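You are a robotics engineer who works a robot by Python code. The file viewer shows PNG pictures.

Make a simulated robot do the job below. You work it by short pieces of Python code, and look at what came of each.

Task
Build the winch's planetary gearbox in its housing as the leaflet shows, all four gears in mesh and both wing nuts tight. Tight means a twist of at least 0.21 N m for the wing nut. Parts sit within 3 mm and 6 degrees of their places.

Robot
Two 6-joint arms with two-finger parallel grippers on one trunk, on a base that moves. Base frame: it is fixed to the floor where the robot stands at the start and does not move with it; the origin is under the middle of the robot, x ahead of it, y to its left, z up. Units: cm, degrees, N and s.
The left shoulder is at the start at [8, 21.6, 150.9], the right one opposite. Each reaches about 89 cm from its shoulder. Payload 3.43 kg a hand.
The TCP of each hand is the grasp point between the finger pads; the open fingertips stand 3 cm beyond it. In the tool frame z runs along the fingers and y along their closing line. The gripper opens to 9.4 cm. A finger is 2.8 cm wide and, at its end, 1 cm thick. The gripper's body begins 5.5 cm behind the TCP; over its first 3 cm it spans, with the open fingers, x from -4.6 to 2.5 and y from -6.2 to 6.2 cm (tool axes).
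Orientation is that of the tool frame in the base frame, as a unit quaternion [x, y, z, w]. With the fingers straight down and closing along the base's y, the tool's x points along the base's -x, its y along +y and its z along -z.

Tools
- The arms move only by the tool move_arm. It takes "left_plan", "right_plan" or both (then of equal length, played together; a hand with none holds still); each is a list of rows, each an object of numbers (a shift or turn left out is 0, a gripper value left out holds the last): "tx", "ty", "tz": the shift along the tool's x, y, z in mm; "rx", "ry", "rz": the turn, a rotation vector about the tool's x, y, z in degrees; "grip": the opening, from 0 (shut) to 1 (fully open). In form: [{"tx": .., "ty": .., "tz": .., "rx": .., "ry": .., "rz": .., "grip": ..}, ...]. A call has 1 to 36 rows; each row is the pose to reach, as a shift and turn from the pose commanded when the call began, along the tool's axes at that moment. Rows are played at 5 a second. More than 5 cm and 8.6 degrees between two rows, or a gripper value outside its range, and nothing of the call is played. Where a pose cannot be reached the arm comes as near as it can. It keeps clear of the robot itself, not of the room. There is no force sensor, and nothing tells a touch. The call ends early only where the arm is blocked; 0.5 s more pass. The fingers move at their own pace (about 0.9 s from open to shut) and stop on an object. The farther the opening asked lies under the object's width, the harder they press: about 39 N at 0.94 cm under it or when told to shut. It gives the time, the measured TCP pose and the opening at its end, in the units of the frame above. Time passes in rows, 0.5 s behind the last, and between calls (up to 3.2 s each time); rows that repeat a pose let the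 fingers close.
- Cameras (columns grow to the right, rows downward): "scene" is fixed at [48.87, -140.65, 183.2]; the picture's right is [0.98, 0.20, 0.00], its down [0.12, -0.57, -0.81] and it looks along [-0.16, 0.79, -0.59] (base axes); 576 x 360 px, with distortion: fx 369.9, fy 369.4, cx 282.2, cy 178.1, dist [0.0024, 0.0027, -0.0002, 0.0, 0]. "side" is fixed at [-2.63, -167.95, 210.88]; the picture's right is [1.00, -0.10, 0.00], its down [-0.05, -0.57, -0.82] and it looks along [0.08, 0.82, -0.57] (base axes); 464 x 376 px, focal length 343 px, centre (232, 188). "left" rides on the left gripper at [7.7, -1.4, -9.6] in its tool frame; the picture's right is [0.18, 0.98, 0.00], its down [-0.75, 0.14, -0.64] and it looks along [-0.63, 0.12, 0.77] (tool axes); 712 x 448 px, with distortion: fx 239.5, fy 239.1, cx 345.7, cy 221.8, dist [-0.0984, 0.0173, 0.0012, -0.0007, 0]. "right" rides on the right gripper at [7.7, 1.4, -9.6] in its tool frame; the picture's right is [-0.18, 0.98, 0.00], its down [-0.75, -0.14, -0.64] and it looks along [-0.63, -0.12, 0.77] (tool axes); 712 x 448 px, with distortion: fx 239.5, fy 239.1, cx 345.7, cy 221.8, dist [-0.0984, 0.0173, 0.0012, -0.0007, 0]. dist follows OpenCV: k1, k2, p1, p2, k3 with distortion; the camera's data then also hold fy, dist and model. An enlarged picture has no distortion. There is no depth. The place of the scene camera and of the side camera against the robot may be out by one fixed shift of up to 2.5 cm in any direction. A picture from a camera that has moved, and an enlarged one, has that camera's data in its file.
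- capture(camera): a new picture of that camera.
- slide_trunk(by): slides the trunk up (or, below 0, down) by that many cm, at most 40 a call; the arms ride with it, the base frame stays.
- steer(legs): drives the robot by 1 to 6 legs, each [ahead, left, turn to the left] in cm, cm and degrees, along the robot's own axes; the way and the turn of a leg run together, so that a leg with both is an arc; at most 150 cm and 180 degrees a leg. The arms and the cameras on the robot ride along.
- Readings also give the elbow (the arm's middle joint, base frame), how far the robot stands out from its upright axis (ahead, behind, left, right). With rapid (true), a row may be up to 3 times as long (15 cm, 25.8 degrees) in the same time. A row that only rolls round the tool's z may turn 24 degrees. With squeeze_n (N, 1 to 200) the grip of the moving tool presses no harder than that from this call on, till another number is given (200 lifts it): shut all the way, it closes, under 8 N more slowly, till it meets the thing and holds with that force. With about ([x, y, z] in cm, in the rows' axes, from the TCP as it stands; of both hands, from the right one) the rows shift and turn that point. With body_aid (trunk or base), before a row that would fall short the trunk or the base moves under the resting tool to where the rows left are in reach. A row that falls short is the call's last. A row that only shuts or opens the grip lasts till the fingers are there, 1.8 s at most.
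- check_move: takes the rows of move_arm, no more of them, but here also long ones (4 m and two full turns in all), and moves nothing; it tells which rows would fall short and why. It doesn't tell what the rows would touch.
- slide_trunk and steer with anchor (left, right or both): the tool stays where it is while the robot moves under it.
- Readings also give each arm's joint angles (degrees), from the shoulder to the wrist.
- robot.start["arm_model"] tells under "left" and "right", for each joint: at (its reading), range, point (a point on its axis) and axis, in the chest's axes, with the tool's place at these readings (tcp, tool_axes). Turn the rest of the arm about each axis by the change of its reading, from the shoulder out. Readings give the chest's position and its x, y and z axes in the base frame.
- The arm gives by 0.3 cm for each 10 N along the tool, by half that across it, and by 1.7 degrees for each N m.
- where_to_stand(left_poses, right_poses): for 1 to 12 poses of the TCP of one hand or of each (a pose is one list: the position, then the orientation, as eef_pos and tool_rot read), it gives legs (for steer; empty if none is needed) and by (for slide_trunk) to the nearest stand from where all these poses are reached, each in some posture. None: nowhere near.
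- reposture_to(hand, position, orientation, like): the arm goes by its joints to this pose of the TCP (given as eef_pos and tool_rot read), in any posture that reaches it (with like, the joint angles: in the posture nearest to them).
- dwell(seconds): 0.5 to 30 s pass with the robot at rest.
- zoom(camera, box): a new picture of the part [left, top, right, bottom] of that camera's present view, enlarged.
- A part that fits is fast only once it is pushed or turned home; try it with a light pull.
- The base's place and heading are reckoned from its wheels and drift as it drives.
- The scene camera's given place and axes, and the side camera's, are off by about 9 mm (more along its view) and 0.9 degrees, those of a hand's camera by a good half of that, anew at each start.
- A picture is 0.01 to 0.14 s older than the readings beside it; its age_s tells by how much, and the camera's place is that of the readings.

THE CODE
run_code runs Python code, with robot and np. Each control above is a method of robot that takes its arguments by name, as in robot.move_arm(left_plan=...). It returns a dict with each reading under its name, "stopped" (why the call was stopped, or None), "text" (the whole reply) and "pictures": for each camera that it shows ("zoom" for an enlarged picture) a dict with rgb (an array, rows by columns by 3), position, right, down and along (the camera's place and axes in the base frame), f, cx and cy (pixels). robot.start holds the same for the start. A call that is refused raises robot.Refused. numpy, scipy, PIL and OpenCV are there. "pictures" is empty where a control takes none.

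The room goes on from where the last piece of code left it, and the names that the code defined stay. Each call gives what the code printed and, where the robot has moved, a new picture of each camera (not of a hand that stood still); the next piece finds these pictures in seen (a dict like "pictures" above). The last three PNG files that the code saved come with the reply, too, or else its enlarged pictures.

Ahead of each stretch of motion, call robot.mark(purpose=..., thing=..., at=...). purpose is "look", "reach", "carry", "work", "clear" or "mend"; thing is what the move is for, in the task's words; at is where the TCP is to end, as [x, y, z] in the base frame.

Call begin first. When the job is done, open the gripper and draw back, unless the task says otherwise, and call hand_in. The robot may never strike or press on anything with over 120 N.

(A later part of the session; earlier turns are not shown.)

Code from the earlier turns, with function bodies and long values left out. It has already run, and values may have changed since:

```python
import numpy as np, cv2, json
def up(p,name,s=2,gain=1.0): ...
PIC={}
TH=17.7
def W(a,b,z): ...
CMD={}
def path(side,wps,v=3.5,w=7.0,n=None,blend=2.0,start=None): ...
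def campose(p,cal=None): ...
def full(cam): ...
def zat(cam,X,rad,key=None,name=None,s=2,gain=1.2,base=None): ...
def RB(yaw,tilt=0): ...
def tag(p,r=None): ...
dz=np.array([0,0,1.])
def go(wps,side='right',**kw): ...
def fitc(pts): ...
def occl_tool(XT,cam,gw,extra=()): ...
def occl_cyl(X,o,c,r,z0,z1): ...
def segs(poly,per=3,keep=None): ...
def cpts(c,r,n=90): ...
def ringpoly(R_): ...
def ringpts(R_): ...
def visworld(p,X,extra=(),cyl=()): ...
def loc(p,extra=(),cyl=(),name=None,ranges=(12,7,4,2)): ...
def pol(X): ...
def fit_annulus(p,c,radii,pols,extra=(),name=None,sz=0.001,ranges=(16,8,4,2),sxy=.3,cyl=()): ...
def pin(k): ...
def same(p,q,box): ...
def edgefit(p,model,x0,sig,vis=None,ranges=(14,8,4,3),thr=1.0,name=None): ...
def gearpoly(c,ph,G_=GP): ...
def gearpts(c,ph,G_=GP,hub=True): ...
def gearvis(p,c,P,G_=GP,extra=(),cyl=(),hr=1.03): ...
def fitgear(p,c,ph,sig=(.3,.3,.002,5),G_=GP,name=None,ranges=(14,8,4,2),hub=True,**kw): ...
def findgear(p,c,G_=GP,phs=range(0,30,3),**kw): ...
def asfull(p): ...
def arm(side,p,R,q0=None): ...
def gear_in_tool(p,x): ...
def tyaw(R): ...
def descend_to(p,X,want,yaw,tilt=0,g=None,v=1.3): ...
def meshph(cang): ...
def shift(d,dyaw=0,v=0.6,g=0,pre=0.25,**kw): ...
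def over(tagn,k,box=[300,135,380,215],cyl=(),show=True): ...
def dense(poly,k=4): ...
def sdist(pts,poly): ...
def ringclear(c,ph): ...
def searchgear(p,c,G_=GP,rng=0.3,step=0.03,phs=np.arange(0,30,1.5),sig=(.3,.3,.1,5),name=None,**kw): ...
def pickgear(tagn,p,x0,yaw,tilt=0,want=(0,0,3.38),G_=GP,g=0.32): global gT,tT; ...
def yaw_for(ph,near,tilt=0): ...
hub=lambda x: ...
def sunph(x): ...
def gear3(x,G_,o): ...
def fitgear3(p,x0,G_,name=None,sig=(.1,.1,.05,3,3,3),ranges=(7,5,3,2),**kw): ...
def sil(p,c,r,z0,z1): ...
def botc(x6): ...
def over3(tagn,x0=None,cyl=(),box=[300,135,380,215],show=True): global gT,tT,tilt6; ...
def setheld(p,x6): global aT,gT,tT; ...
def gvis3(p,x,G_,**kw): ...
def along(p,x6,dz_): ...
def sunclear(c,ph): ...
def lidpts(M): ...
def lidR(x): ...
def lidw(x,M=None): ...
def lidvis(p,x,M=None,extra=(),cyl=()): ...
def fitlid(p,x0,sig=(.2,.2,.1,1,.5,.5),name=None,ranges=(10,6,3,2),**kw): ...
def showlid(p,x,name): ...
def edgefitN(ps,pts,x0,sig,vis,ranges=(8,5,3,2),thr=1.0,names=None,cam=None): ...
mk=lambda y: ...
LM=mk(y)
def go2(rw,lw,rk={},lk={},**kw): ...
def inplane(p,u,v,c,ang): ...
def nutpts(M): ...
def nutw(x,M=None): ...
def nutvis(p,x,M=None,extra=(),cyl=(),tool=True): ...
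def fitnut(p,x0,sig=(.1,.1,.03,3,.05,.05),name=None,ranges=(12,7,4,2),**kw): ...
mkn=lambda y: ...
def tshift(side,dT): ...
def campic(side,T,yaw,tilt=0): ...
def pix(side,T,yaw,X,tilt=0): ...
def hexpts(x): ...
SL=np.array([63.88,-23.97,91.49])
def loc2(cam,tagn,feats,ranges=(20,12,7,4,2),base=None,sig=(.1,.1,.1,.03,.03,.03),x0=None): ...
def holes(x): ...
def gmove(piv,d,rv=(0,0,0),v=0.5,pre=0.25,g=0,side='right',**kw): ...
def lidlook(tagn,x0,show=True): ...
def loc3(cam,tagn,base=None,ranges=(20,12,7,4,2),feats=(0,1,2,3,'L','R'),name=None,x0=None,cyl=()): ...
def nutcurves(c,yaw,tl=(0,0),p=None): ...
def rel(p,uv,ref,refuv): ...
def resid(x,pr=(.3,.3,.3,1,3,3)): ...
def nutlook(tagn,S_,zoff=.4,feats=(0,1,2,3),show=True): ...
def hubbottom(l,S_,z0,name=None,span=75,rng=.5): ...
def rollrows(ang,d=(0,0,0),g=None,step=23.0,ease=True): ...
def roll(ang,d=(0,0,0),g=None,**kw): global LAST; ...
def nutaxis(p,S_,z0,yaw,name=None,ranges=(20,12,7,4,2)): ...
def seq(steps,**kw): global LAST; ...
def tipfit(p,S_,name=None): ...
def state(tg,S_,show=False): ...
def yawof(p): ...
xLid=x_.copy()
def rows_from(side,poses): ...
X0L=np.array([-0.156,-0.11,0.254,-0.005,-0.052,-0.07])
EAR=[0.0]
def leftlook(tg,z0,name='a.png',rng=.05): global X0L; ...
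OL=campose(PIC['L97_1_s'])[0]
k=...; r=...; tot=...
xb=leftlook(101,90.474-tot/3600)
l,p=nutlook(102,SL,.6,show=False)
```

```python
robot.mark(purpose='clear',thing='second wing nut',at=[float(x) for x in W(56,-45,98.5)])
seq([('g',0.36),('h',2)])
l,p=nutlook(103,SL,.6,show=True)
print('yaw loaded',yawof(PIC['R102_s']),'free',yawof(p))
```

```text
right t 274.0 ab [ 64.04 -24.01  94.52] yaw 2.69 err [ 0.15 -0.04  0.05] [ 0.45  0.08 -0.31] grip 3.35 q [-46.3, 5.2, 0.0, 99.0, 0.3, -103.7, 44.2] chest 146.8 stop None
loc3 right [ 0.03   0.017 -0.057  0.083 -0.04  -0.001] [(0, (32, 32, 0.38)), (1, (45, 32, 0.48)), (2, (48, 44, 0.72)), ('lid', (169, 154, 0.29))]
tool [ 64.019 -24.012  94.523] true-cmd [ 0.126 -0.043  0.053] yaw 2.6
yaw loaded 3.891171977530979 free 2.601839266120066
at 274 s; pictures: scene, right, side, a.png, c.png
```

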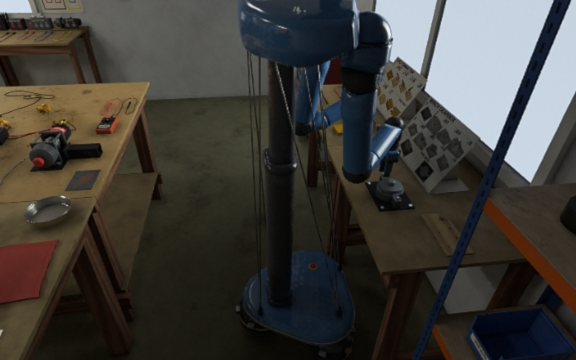

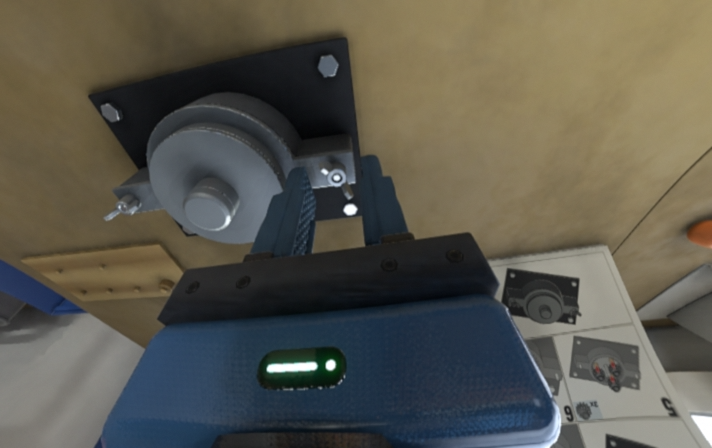

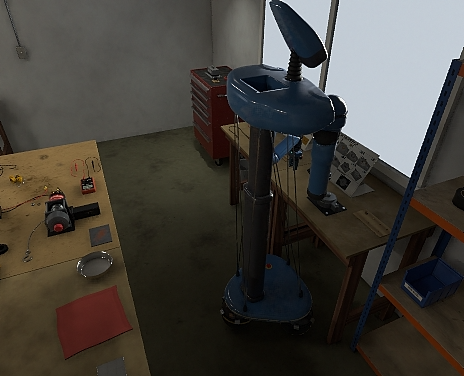

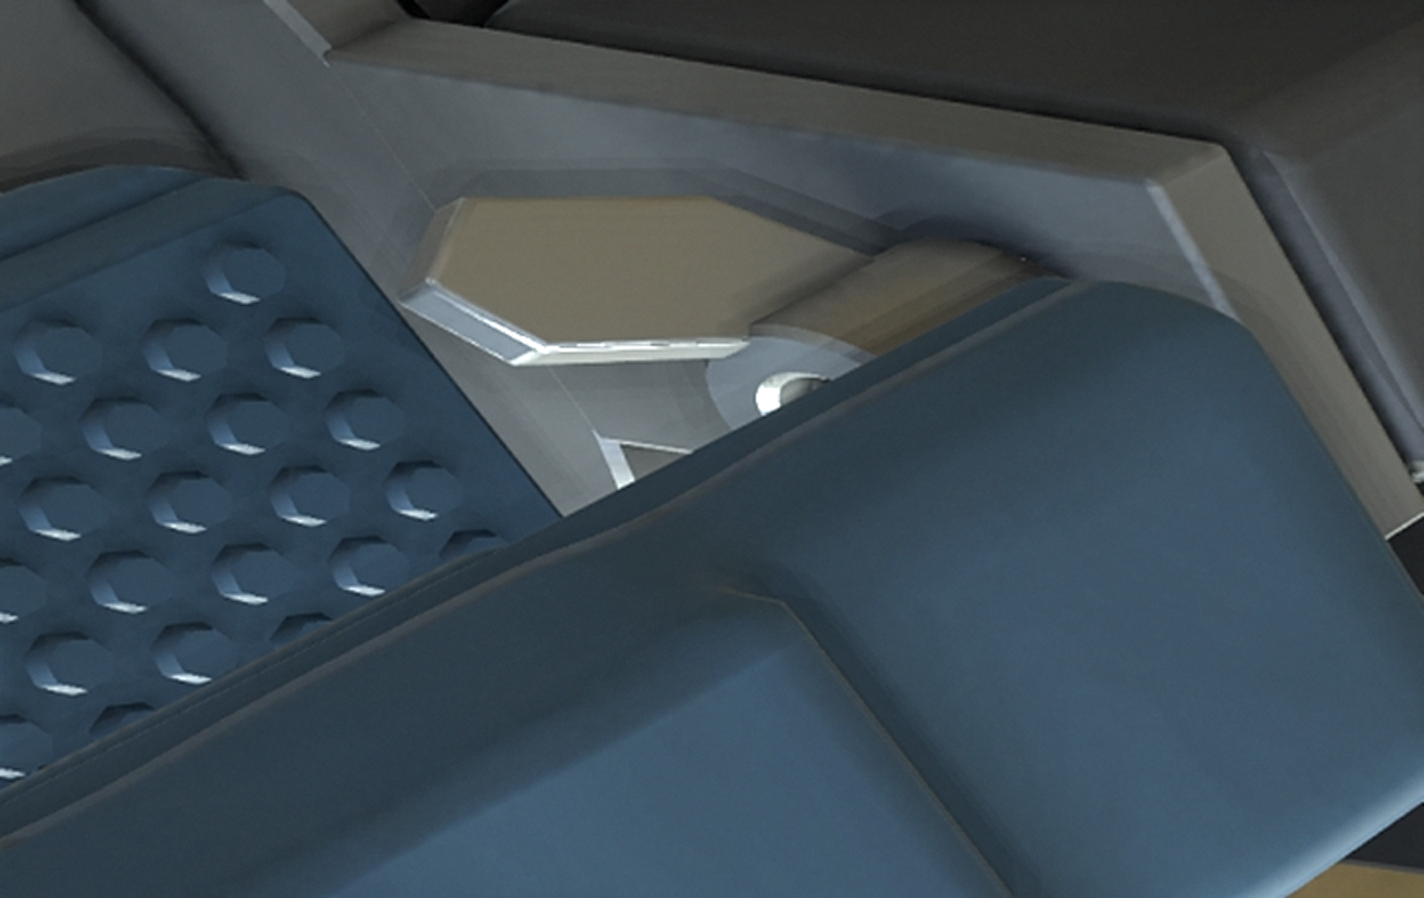

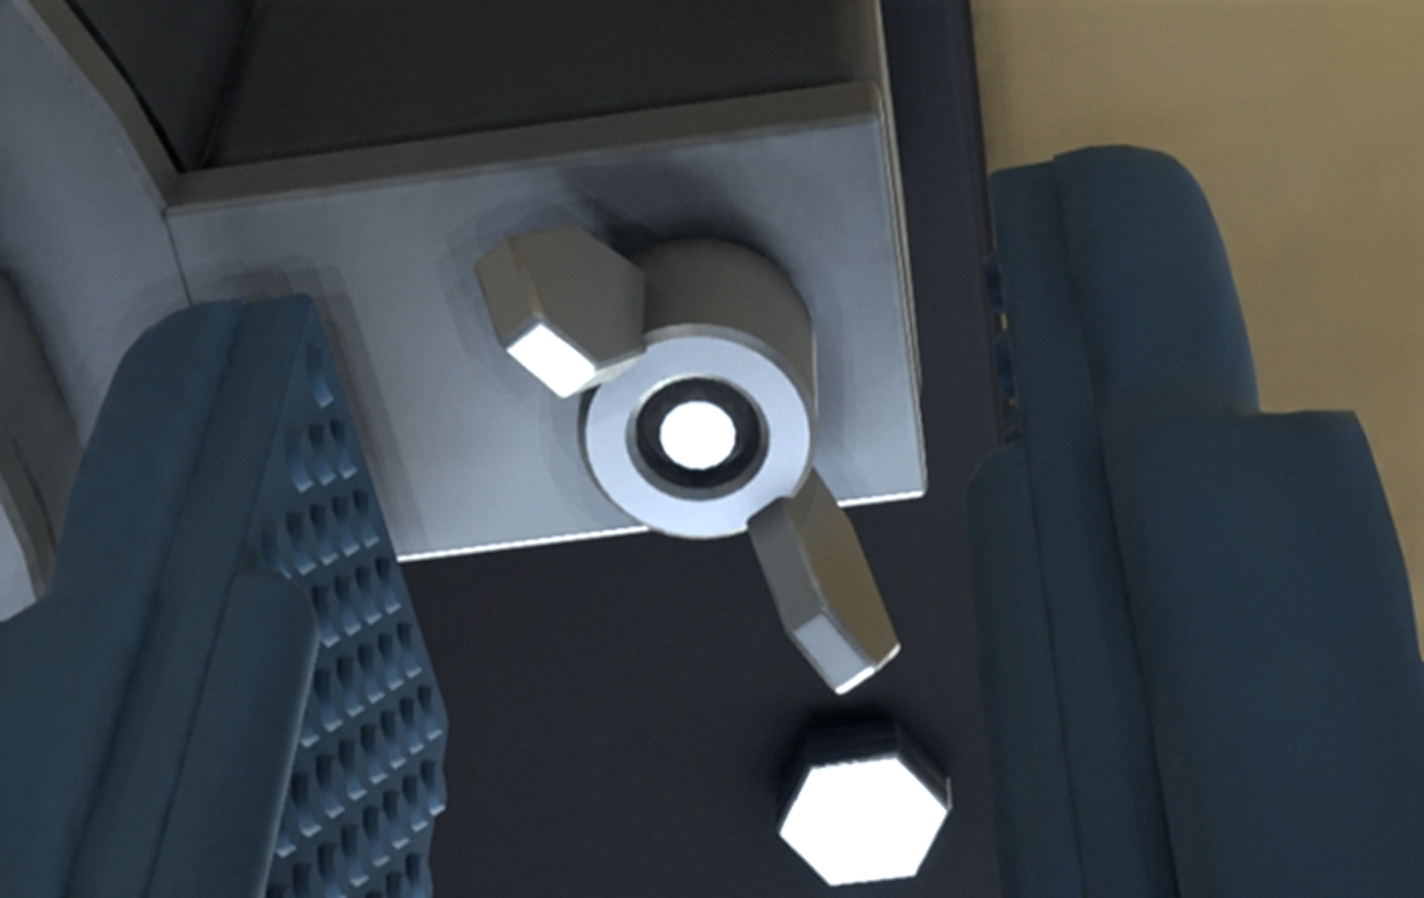

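```python
print(RB(0,10)[:,2], RB(0,0)[:,2], dz)
def tryp(wps,**pk):
    pl=path('right',[(W(*x[0]),RB(*np.atleast_1d(x[1])),x[2] if len(x)>2 else None) for x in wps],**pk)
    c=robot.check_move(right_plan=rows_from('right',pl))
    print(wps[-1],len(pl),c['text'][:300])
    return pl
for end,ori in (((54,-26,102),(3,12)),((54,-26,102),(3,-12)),((53,-27,103),(3,15)),((53,-27,103),(3,-15)),((55,-26,99),(3,0))):
    tryp([((63.89,-23.97,97.8),(3,0),0.36),(end,ori,1.0)])
```

```text
[ 0.165  0.053 -0.985] [ 0.  0. -1.] [0. 0. 1.]
((54, -26, 102), (3, 12), 1.0) 7 right hand would fall short: row 6, 7 (row 6: the arm would meet the robot's body; short by 1.2 cm and 1.0 degrees; no clear posture reaches the last pose from here; it does with the base 0.0 cm ahead and 10.0 to the left; it does with the tool turned by [6.0, 14.0, 2.0] degrees about the base axes;
((54, -26, 102), (3, -12), 1.0) 7 right hand would fall short: row 4, 5, 6, 7 (row 4: joint 5 at its end (1 is at the shoulder); short by 1.6 cm and 2.0 degrees; no clear posture reaches the last pose from here; it does with the base -14.1 cm ahead and -14.1 to the left; it does with the tool turned by [14.0, 5.0, -3.0] degrees abou
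((53, -27, 103), (3, 15), 1.0) 7 right hand would fall short: row 6, 7 (row 6: the arm would meet the robot's body; short by 2.4 cm and 3.0 degrees; no clear posture reaches the last pose from here; it does with the base 0.0 cm ahead and 10.0 to the left; it does with the tool turned by [6.0, 14.0, 3.0] degrees about the base axes;
((53, -27, 103), (3, -15), 1.0) 7 right hand would fall short: row 4, 5, 6, 7 (row 4: joint 5 at its end (1 is at the shoulder); short by 2.8 cm and 3.0 degrees; no clear posture reaches the last pose from here; it does with the base -30.0 cm ahead and 0.0 to the left; it does with the tool turned by [13.0, -6.0, -3.0] degrees about
((55, -26, 99), (3, 0), 1.0) 6 every row is in reach
at 274 s; pictures: scene, side
```

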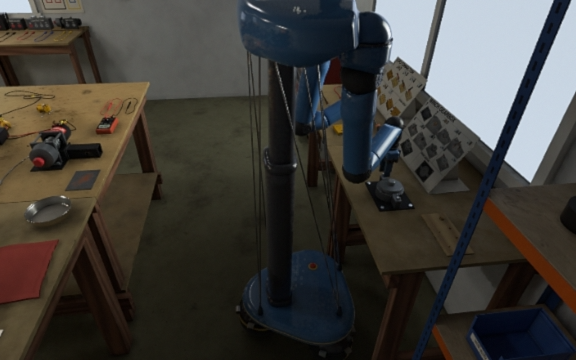

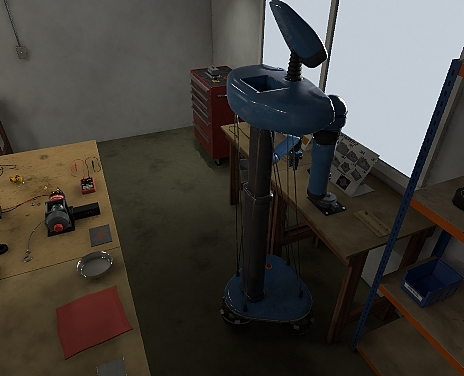

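```python
for end,ori in (((58,-28,105),(3,14)),((59,-30,106),(3,16)),((58,-32,106),(3,16)),((60,-28,107),(3,18)),((57,-34,105),(3,15))):
    tryp([((63.89,-23.97,97.8),(3,0),0.36),(end,ori,1.0)])
```

```text
((58, -28, 105), (3, 14), 1.0) 6 every row is in reach
((59, -30, 106), (3, 16), 1.0) 7 every row is in reach
((58, -32, 106), (3, 16), 1.0) 7 every row is in reach
((60, -28, 107), (3, 18), 1.0) 7 every row is in reach
((57, -34, 105), (3, 15), 1.0) 8 every row is in reach
at 274 s; pictures: scene, side
```

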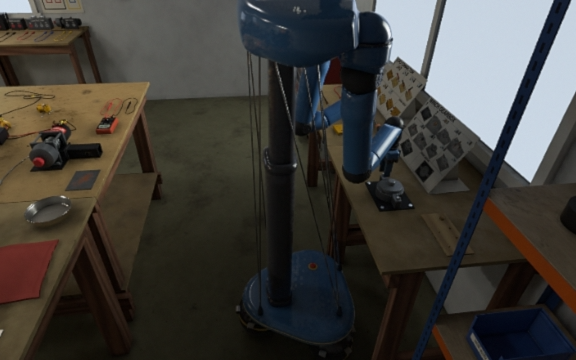

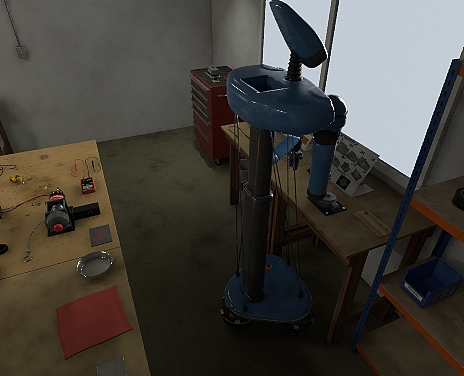

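```python
end=(58,-30,106)
robot.mark(purpose='clear',thing='second wing nut',at=[float(x) for x in W(*end)])
r=go([((63.89,-23.97,98.3),(3,0),0.36),(end,(3,16),1.0)],v=2.5,w=5,blend=1.2)
```

```text
right t 276.3 ab [ 58.02 -30.05 106.06] yaw 2.77 err [ 0.02 -0.05  0.06] [ 0.03  0.01 -0.23] grip 9.35 q [-55.5, -8.1, 0.0, 133.6, -14.0, -115.0, 46.0] chest 146.8 stop None
at 276 s; pictures: scene, right, side
```

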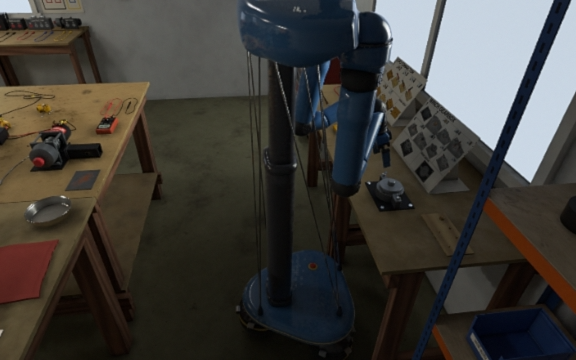

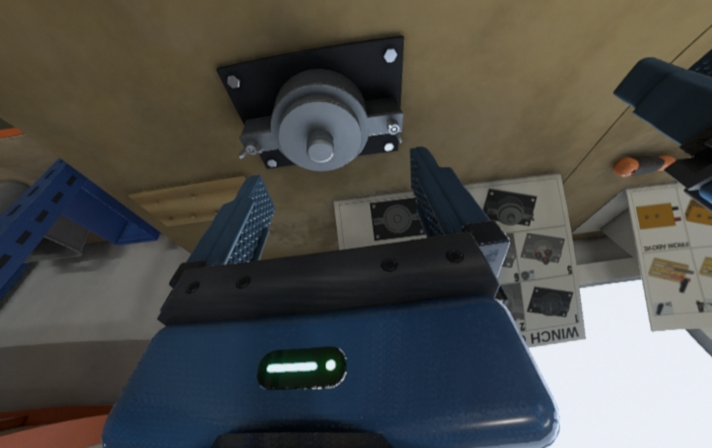

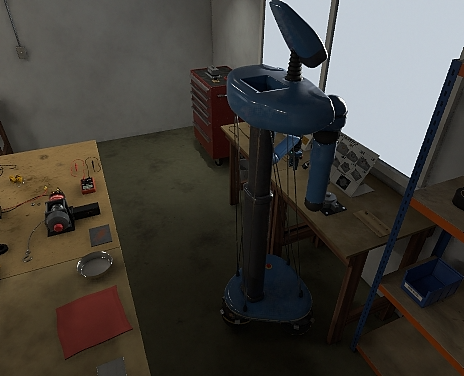

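```python
from PIL import Image
def sv(p,name,rot=False,k=2,gain=1.3):
    a=np.clip(p['rgb'].astype(float)*gain,0,255).astype('uint8')
    if rot: a=a[::-1,::-1]
    im=Image.fromarray(np.ascontiguousarray(a));im=im.resize((im.width*k,im.height*k),Image.LANCZOS);im.save(name)
z1=robot.zoom(camera='right',box=[215,45,425,177])['pictures']['zoom']
sv(z1,'a.png',rot=True)
z2=robot.zoom(camera='scene',box=[345,160,441,220])['pictures']['zoom']
sv(z2,'b.png',gain=1.8)
z3=zat('left',W(63.85,-32.13,90.5),10,'L104_all')
sv(z3,'c.png',rot=True)
```

```text
at 276 s; pictures: a.png, b.png, c.png
```

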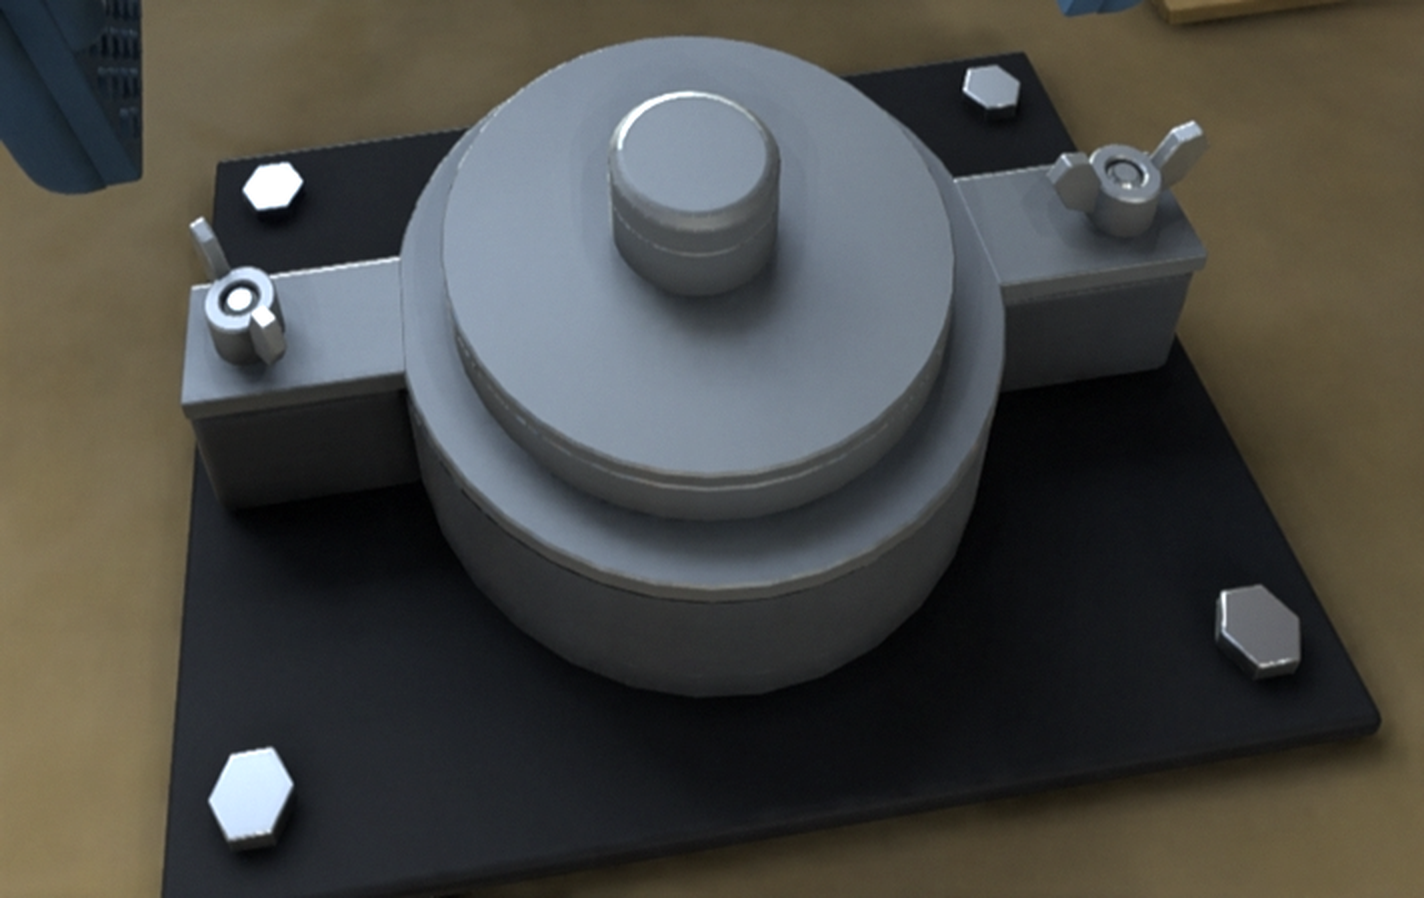

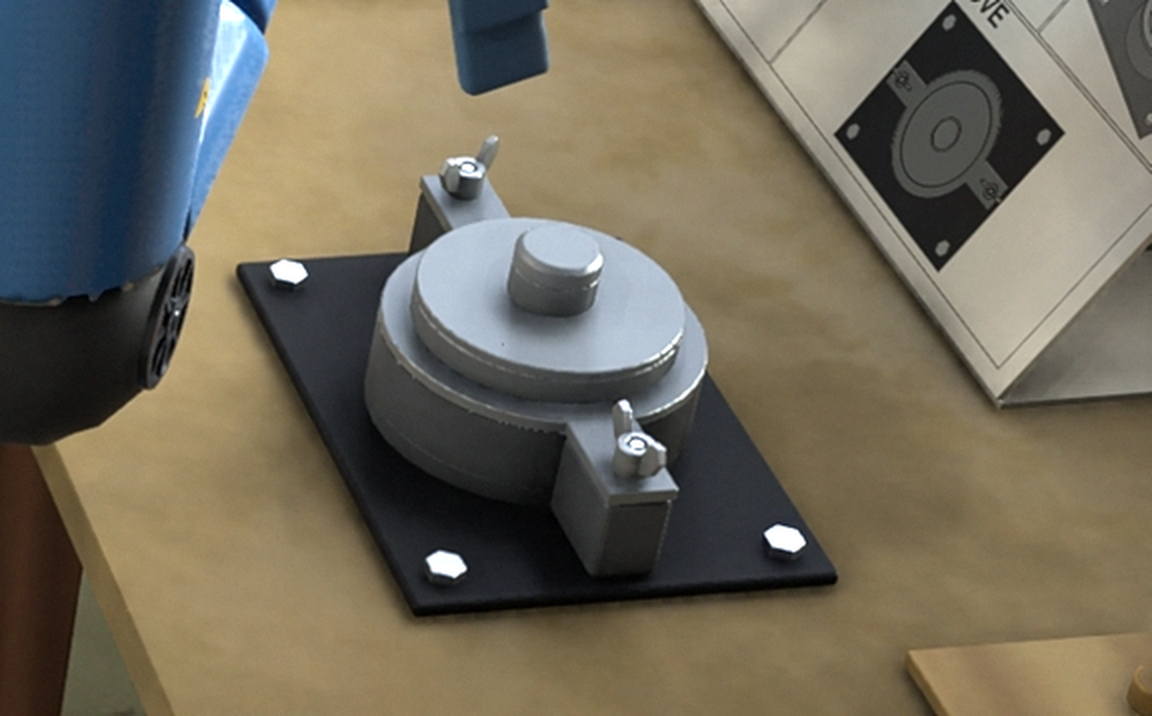

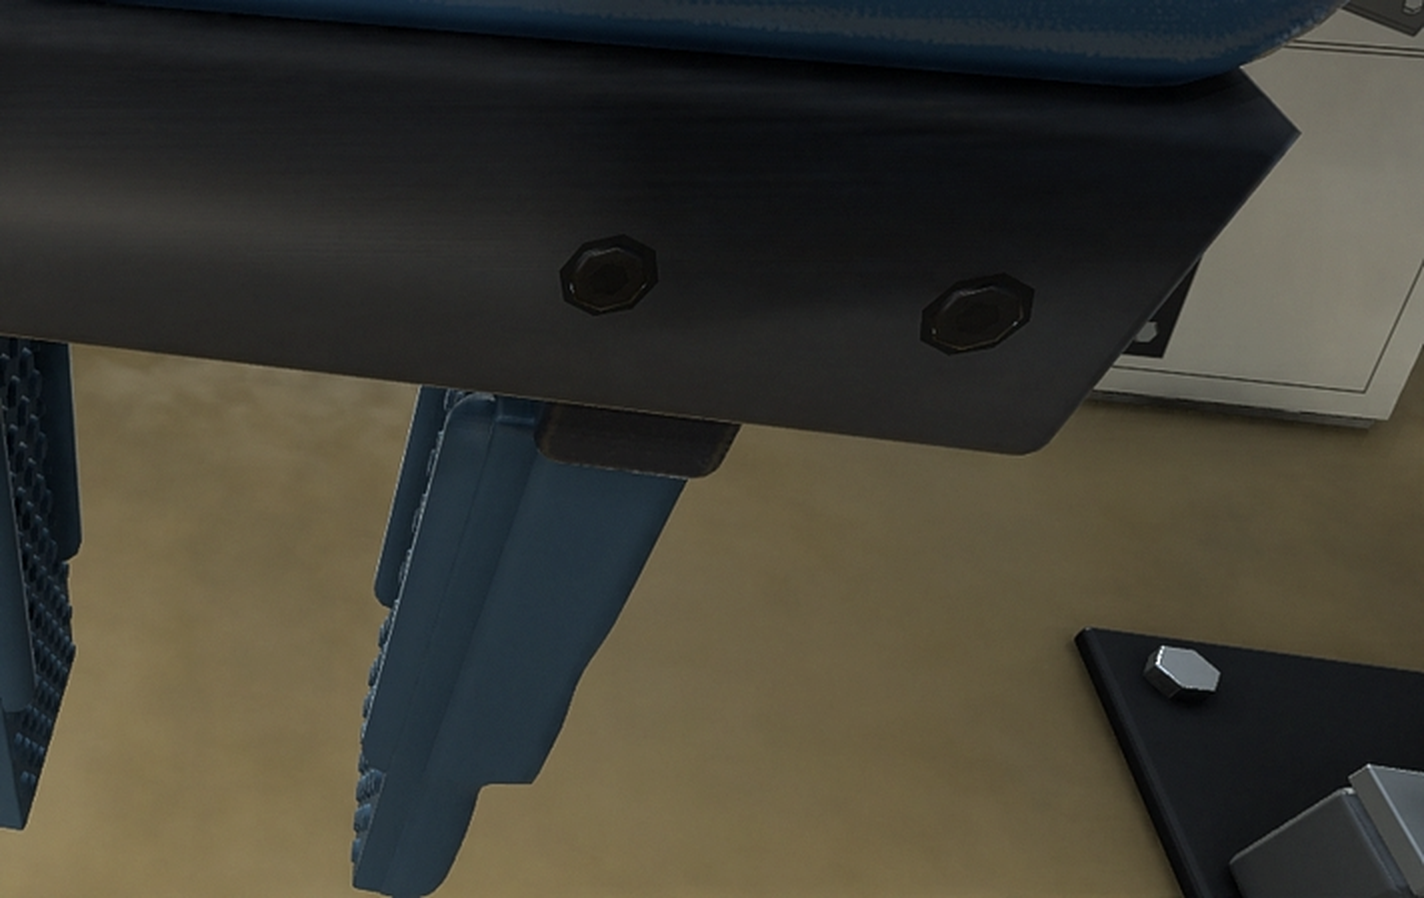

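```python
s0=robot.start['pictures']['scene']['rgb'];s1=robot.capture(camera='scene')['pictures']['scene']['rgb']
d0=robot.start['pictures']['side']['rgb'];d1=robot.capture(camera='side')['pictures']['side']['rgb']
def crop(a,b,k): 
    im=Image.fromarray(np.clip(a[b[1]:b[3],b[0]:b[2]].astype(float)*1.7,0,255).astype('uint8'));return np.array(im.resize((im.width*k,im.height*k),Image.LANCZOS))
Image.fromarray(np.hstack([crop(s0,(300,40,520,300),3),crop(s1,(300,40,520,300),3)])).save('a.png')
Image.fromarray(np.hstack([crop(d0,(200,90,420,290),3),crop(d1,(200,90,420,290),3)])).save('b.png')
z3=zat('left',np.array([63.85,-28,90.5]),7,'L104_all')
sv(z3,'c.png',rot=True,gain=1.6)
```

```text
at 276 s; pictures: a.png, b.png, c.png
```

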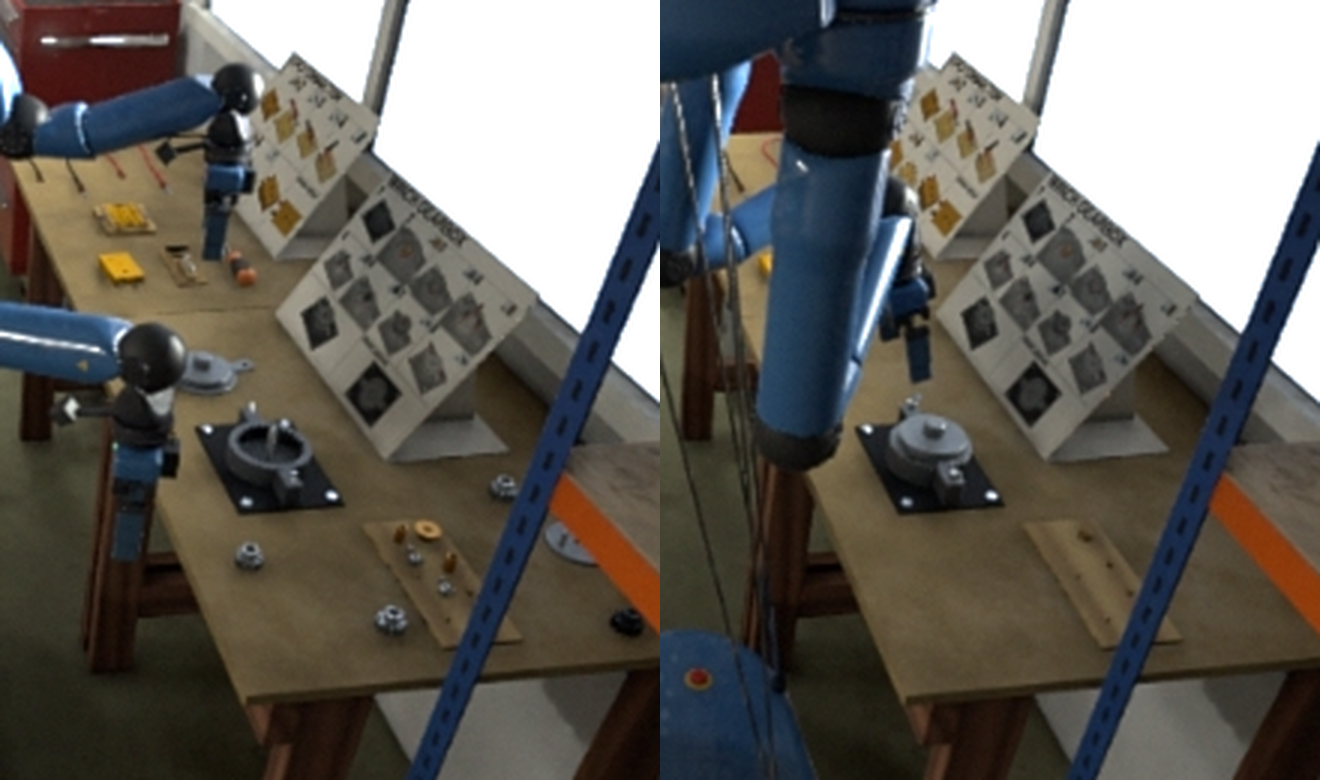

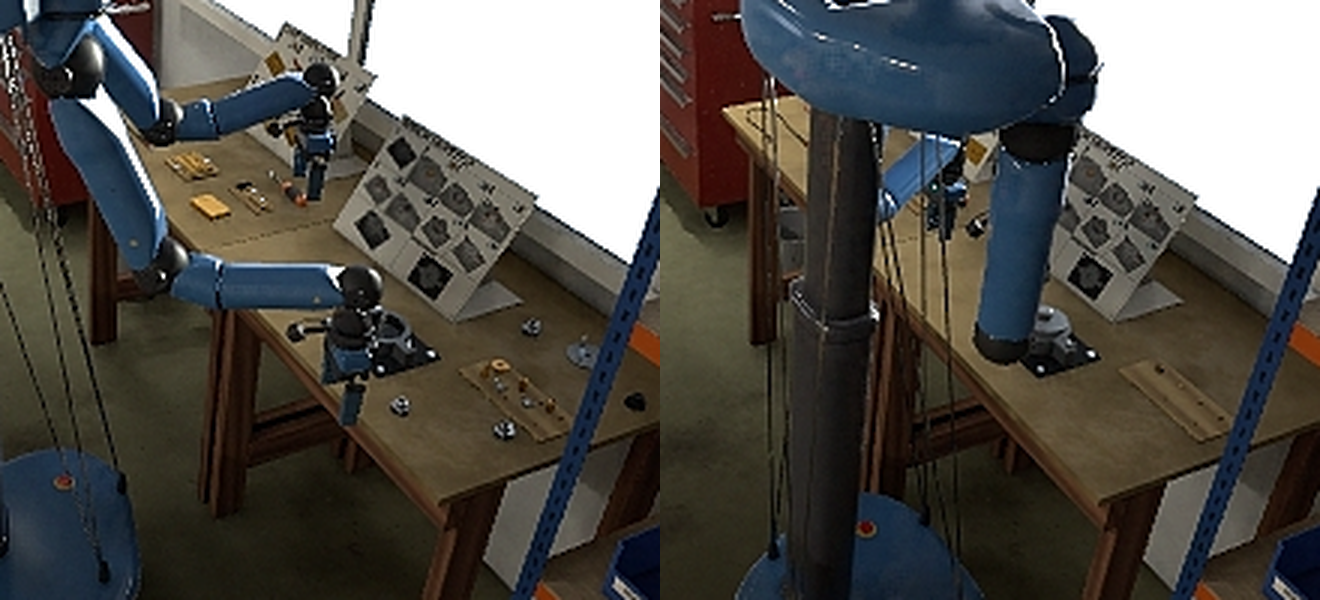

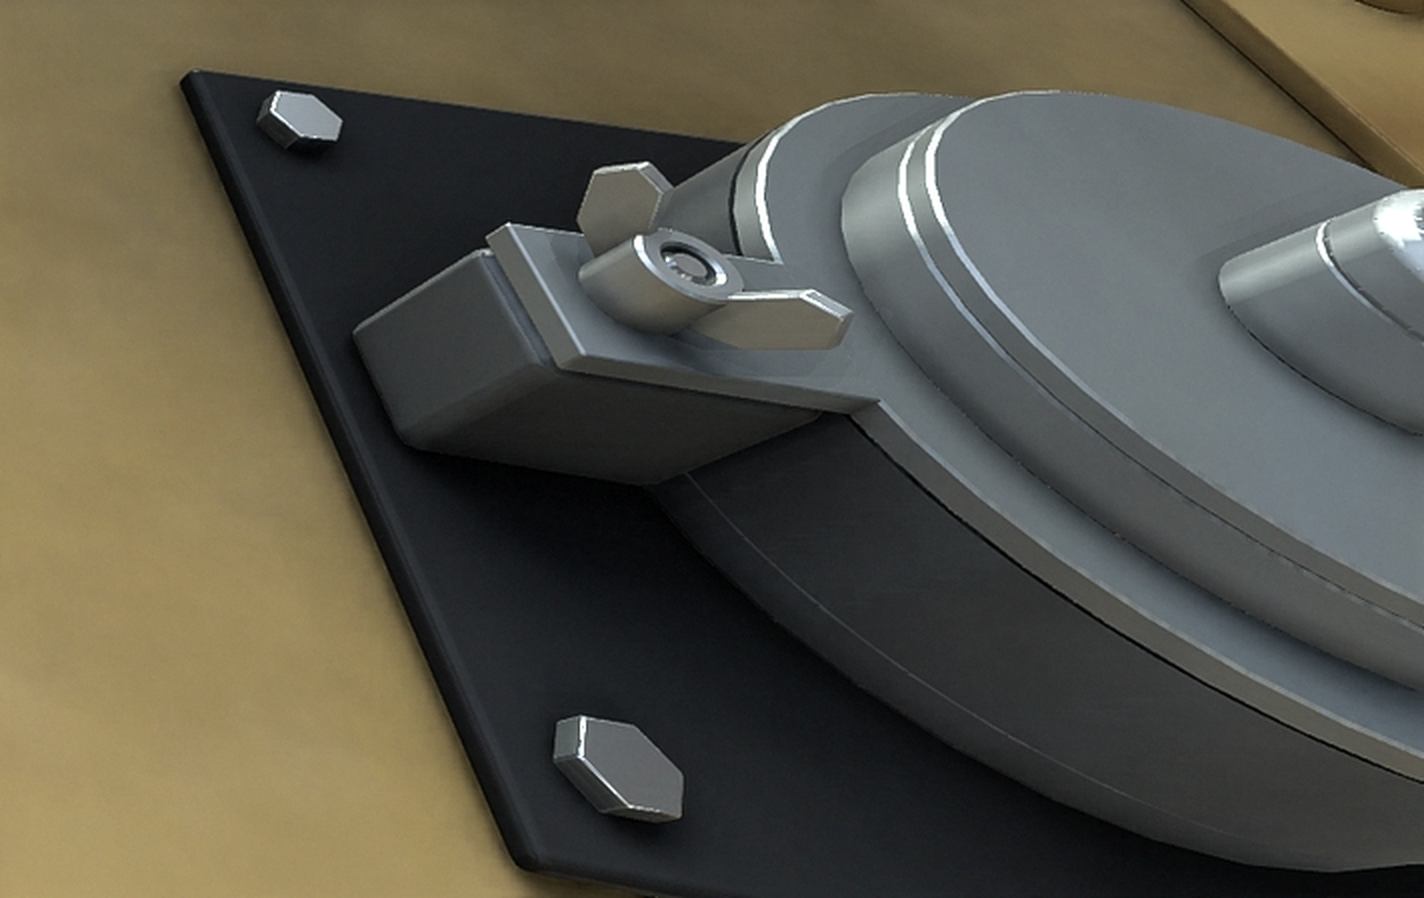

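Request:
hand_in()

```text
Handed in.
```

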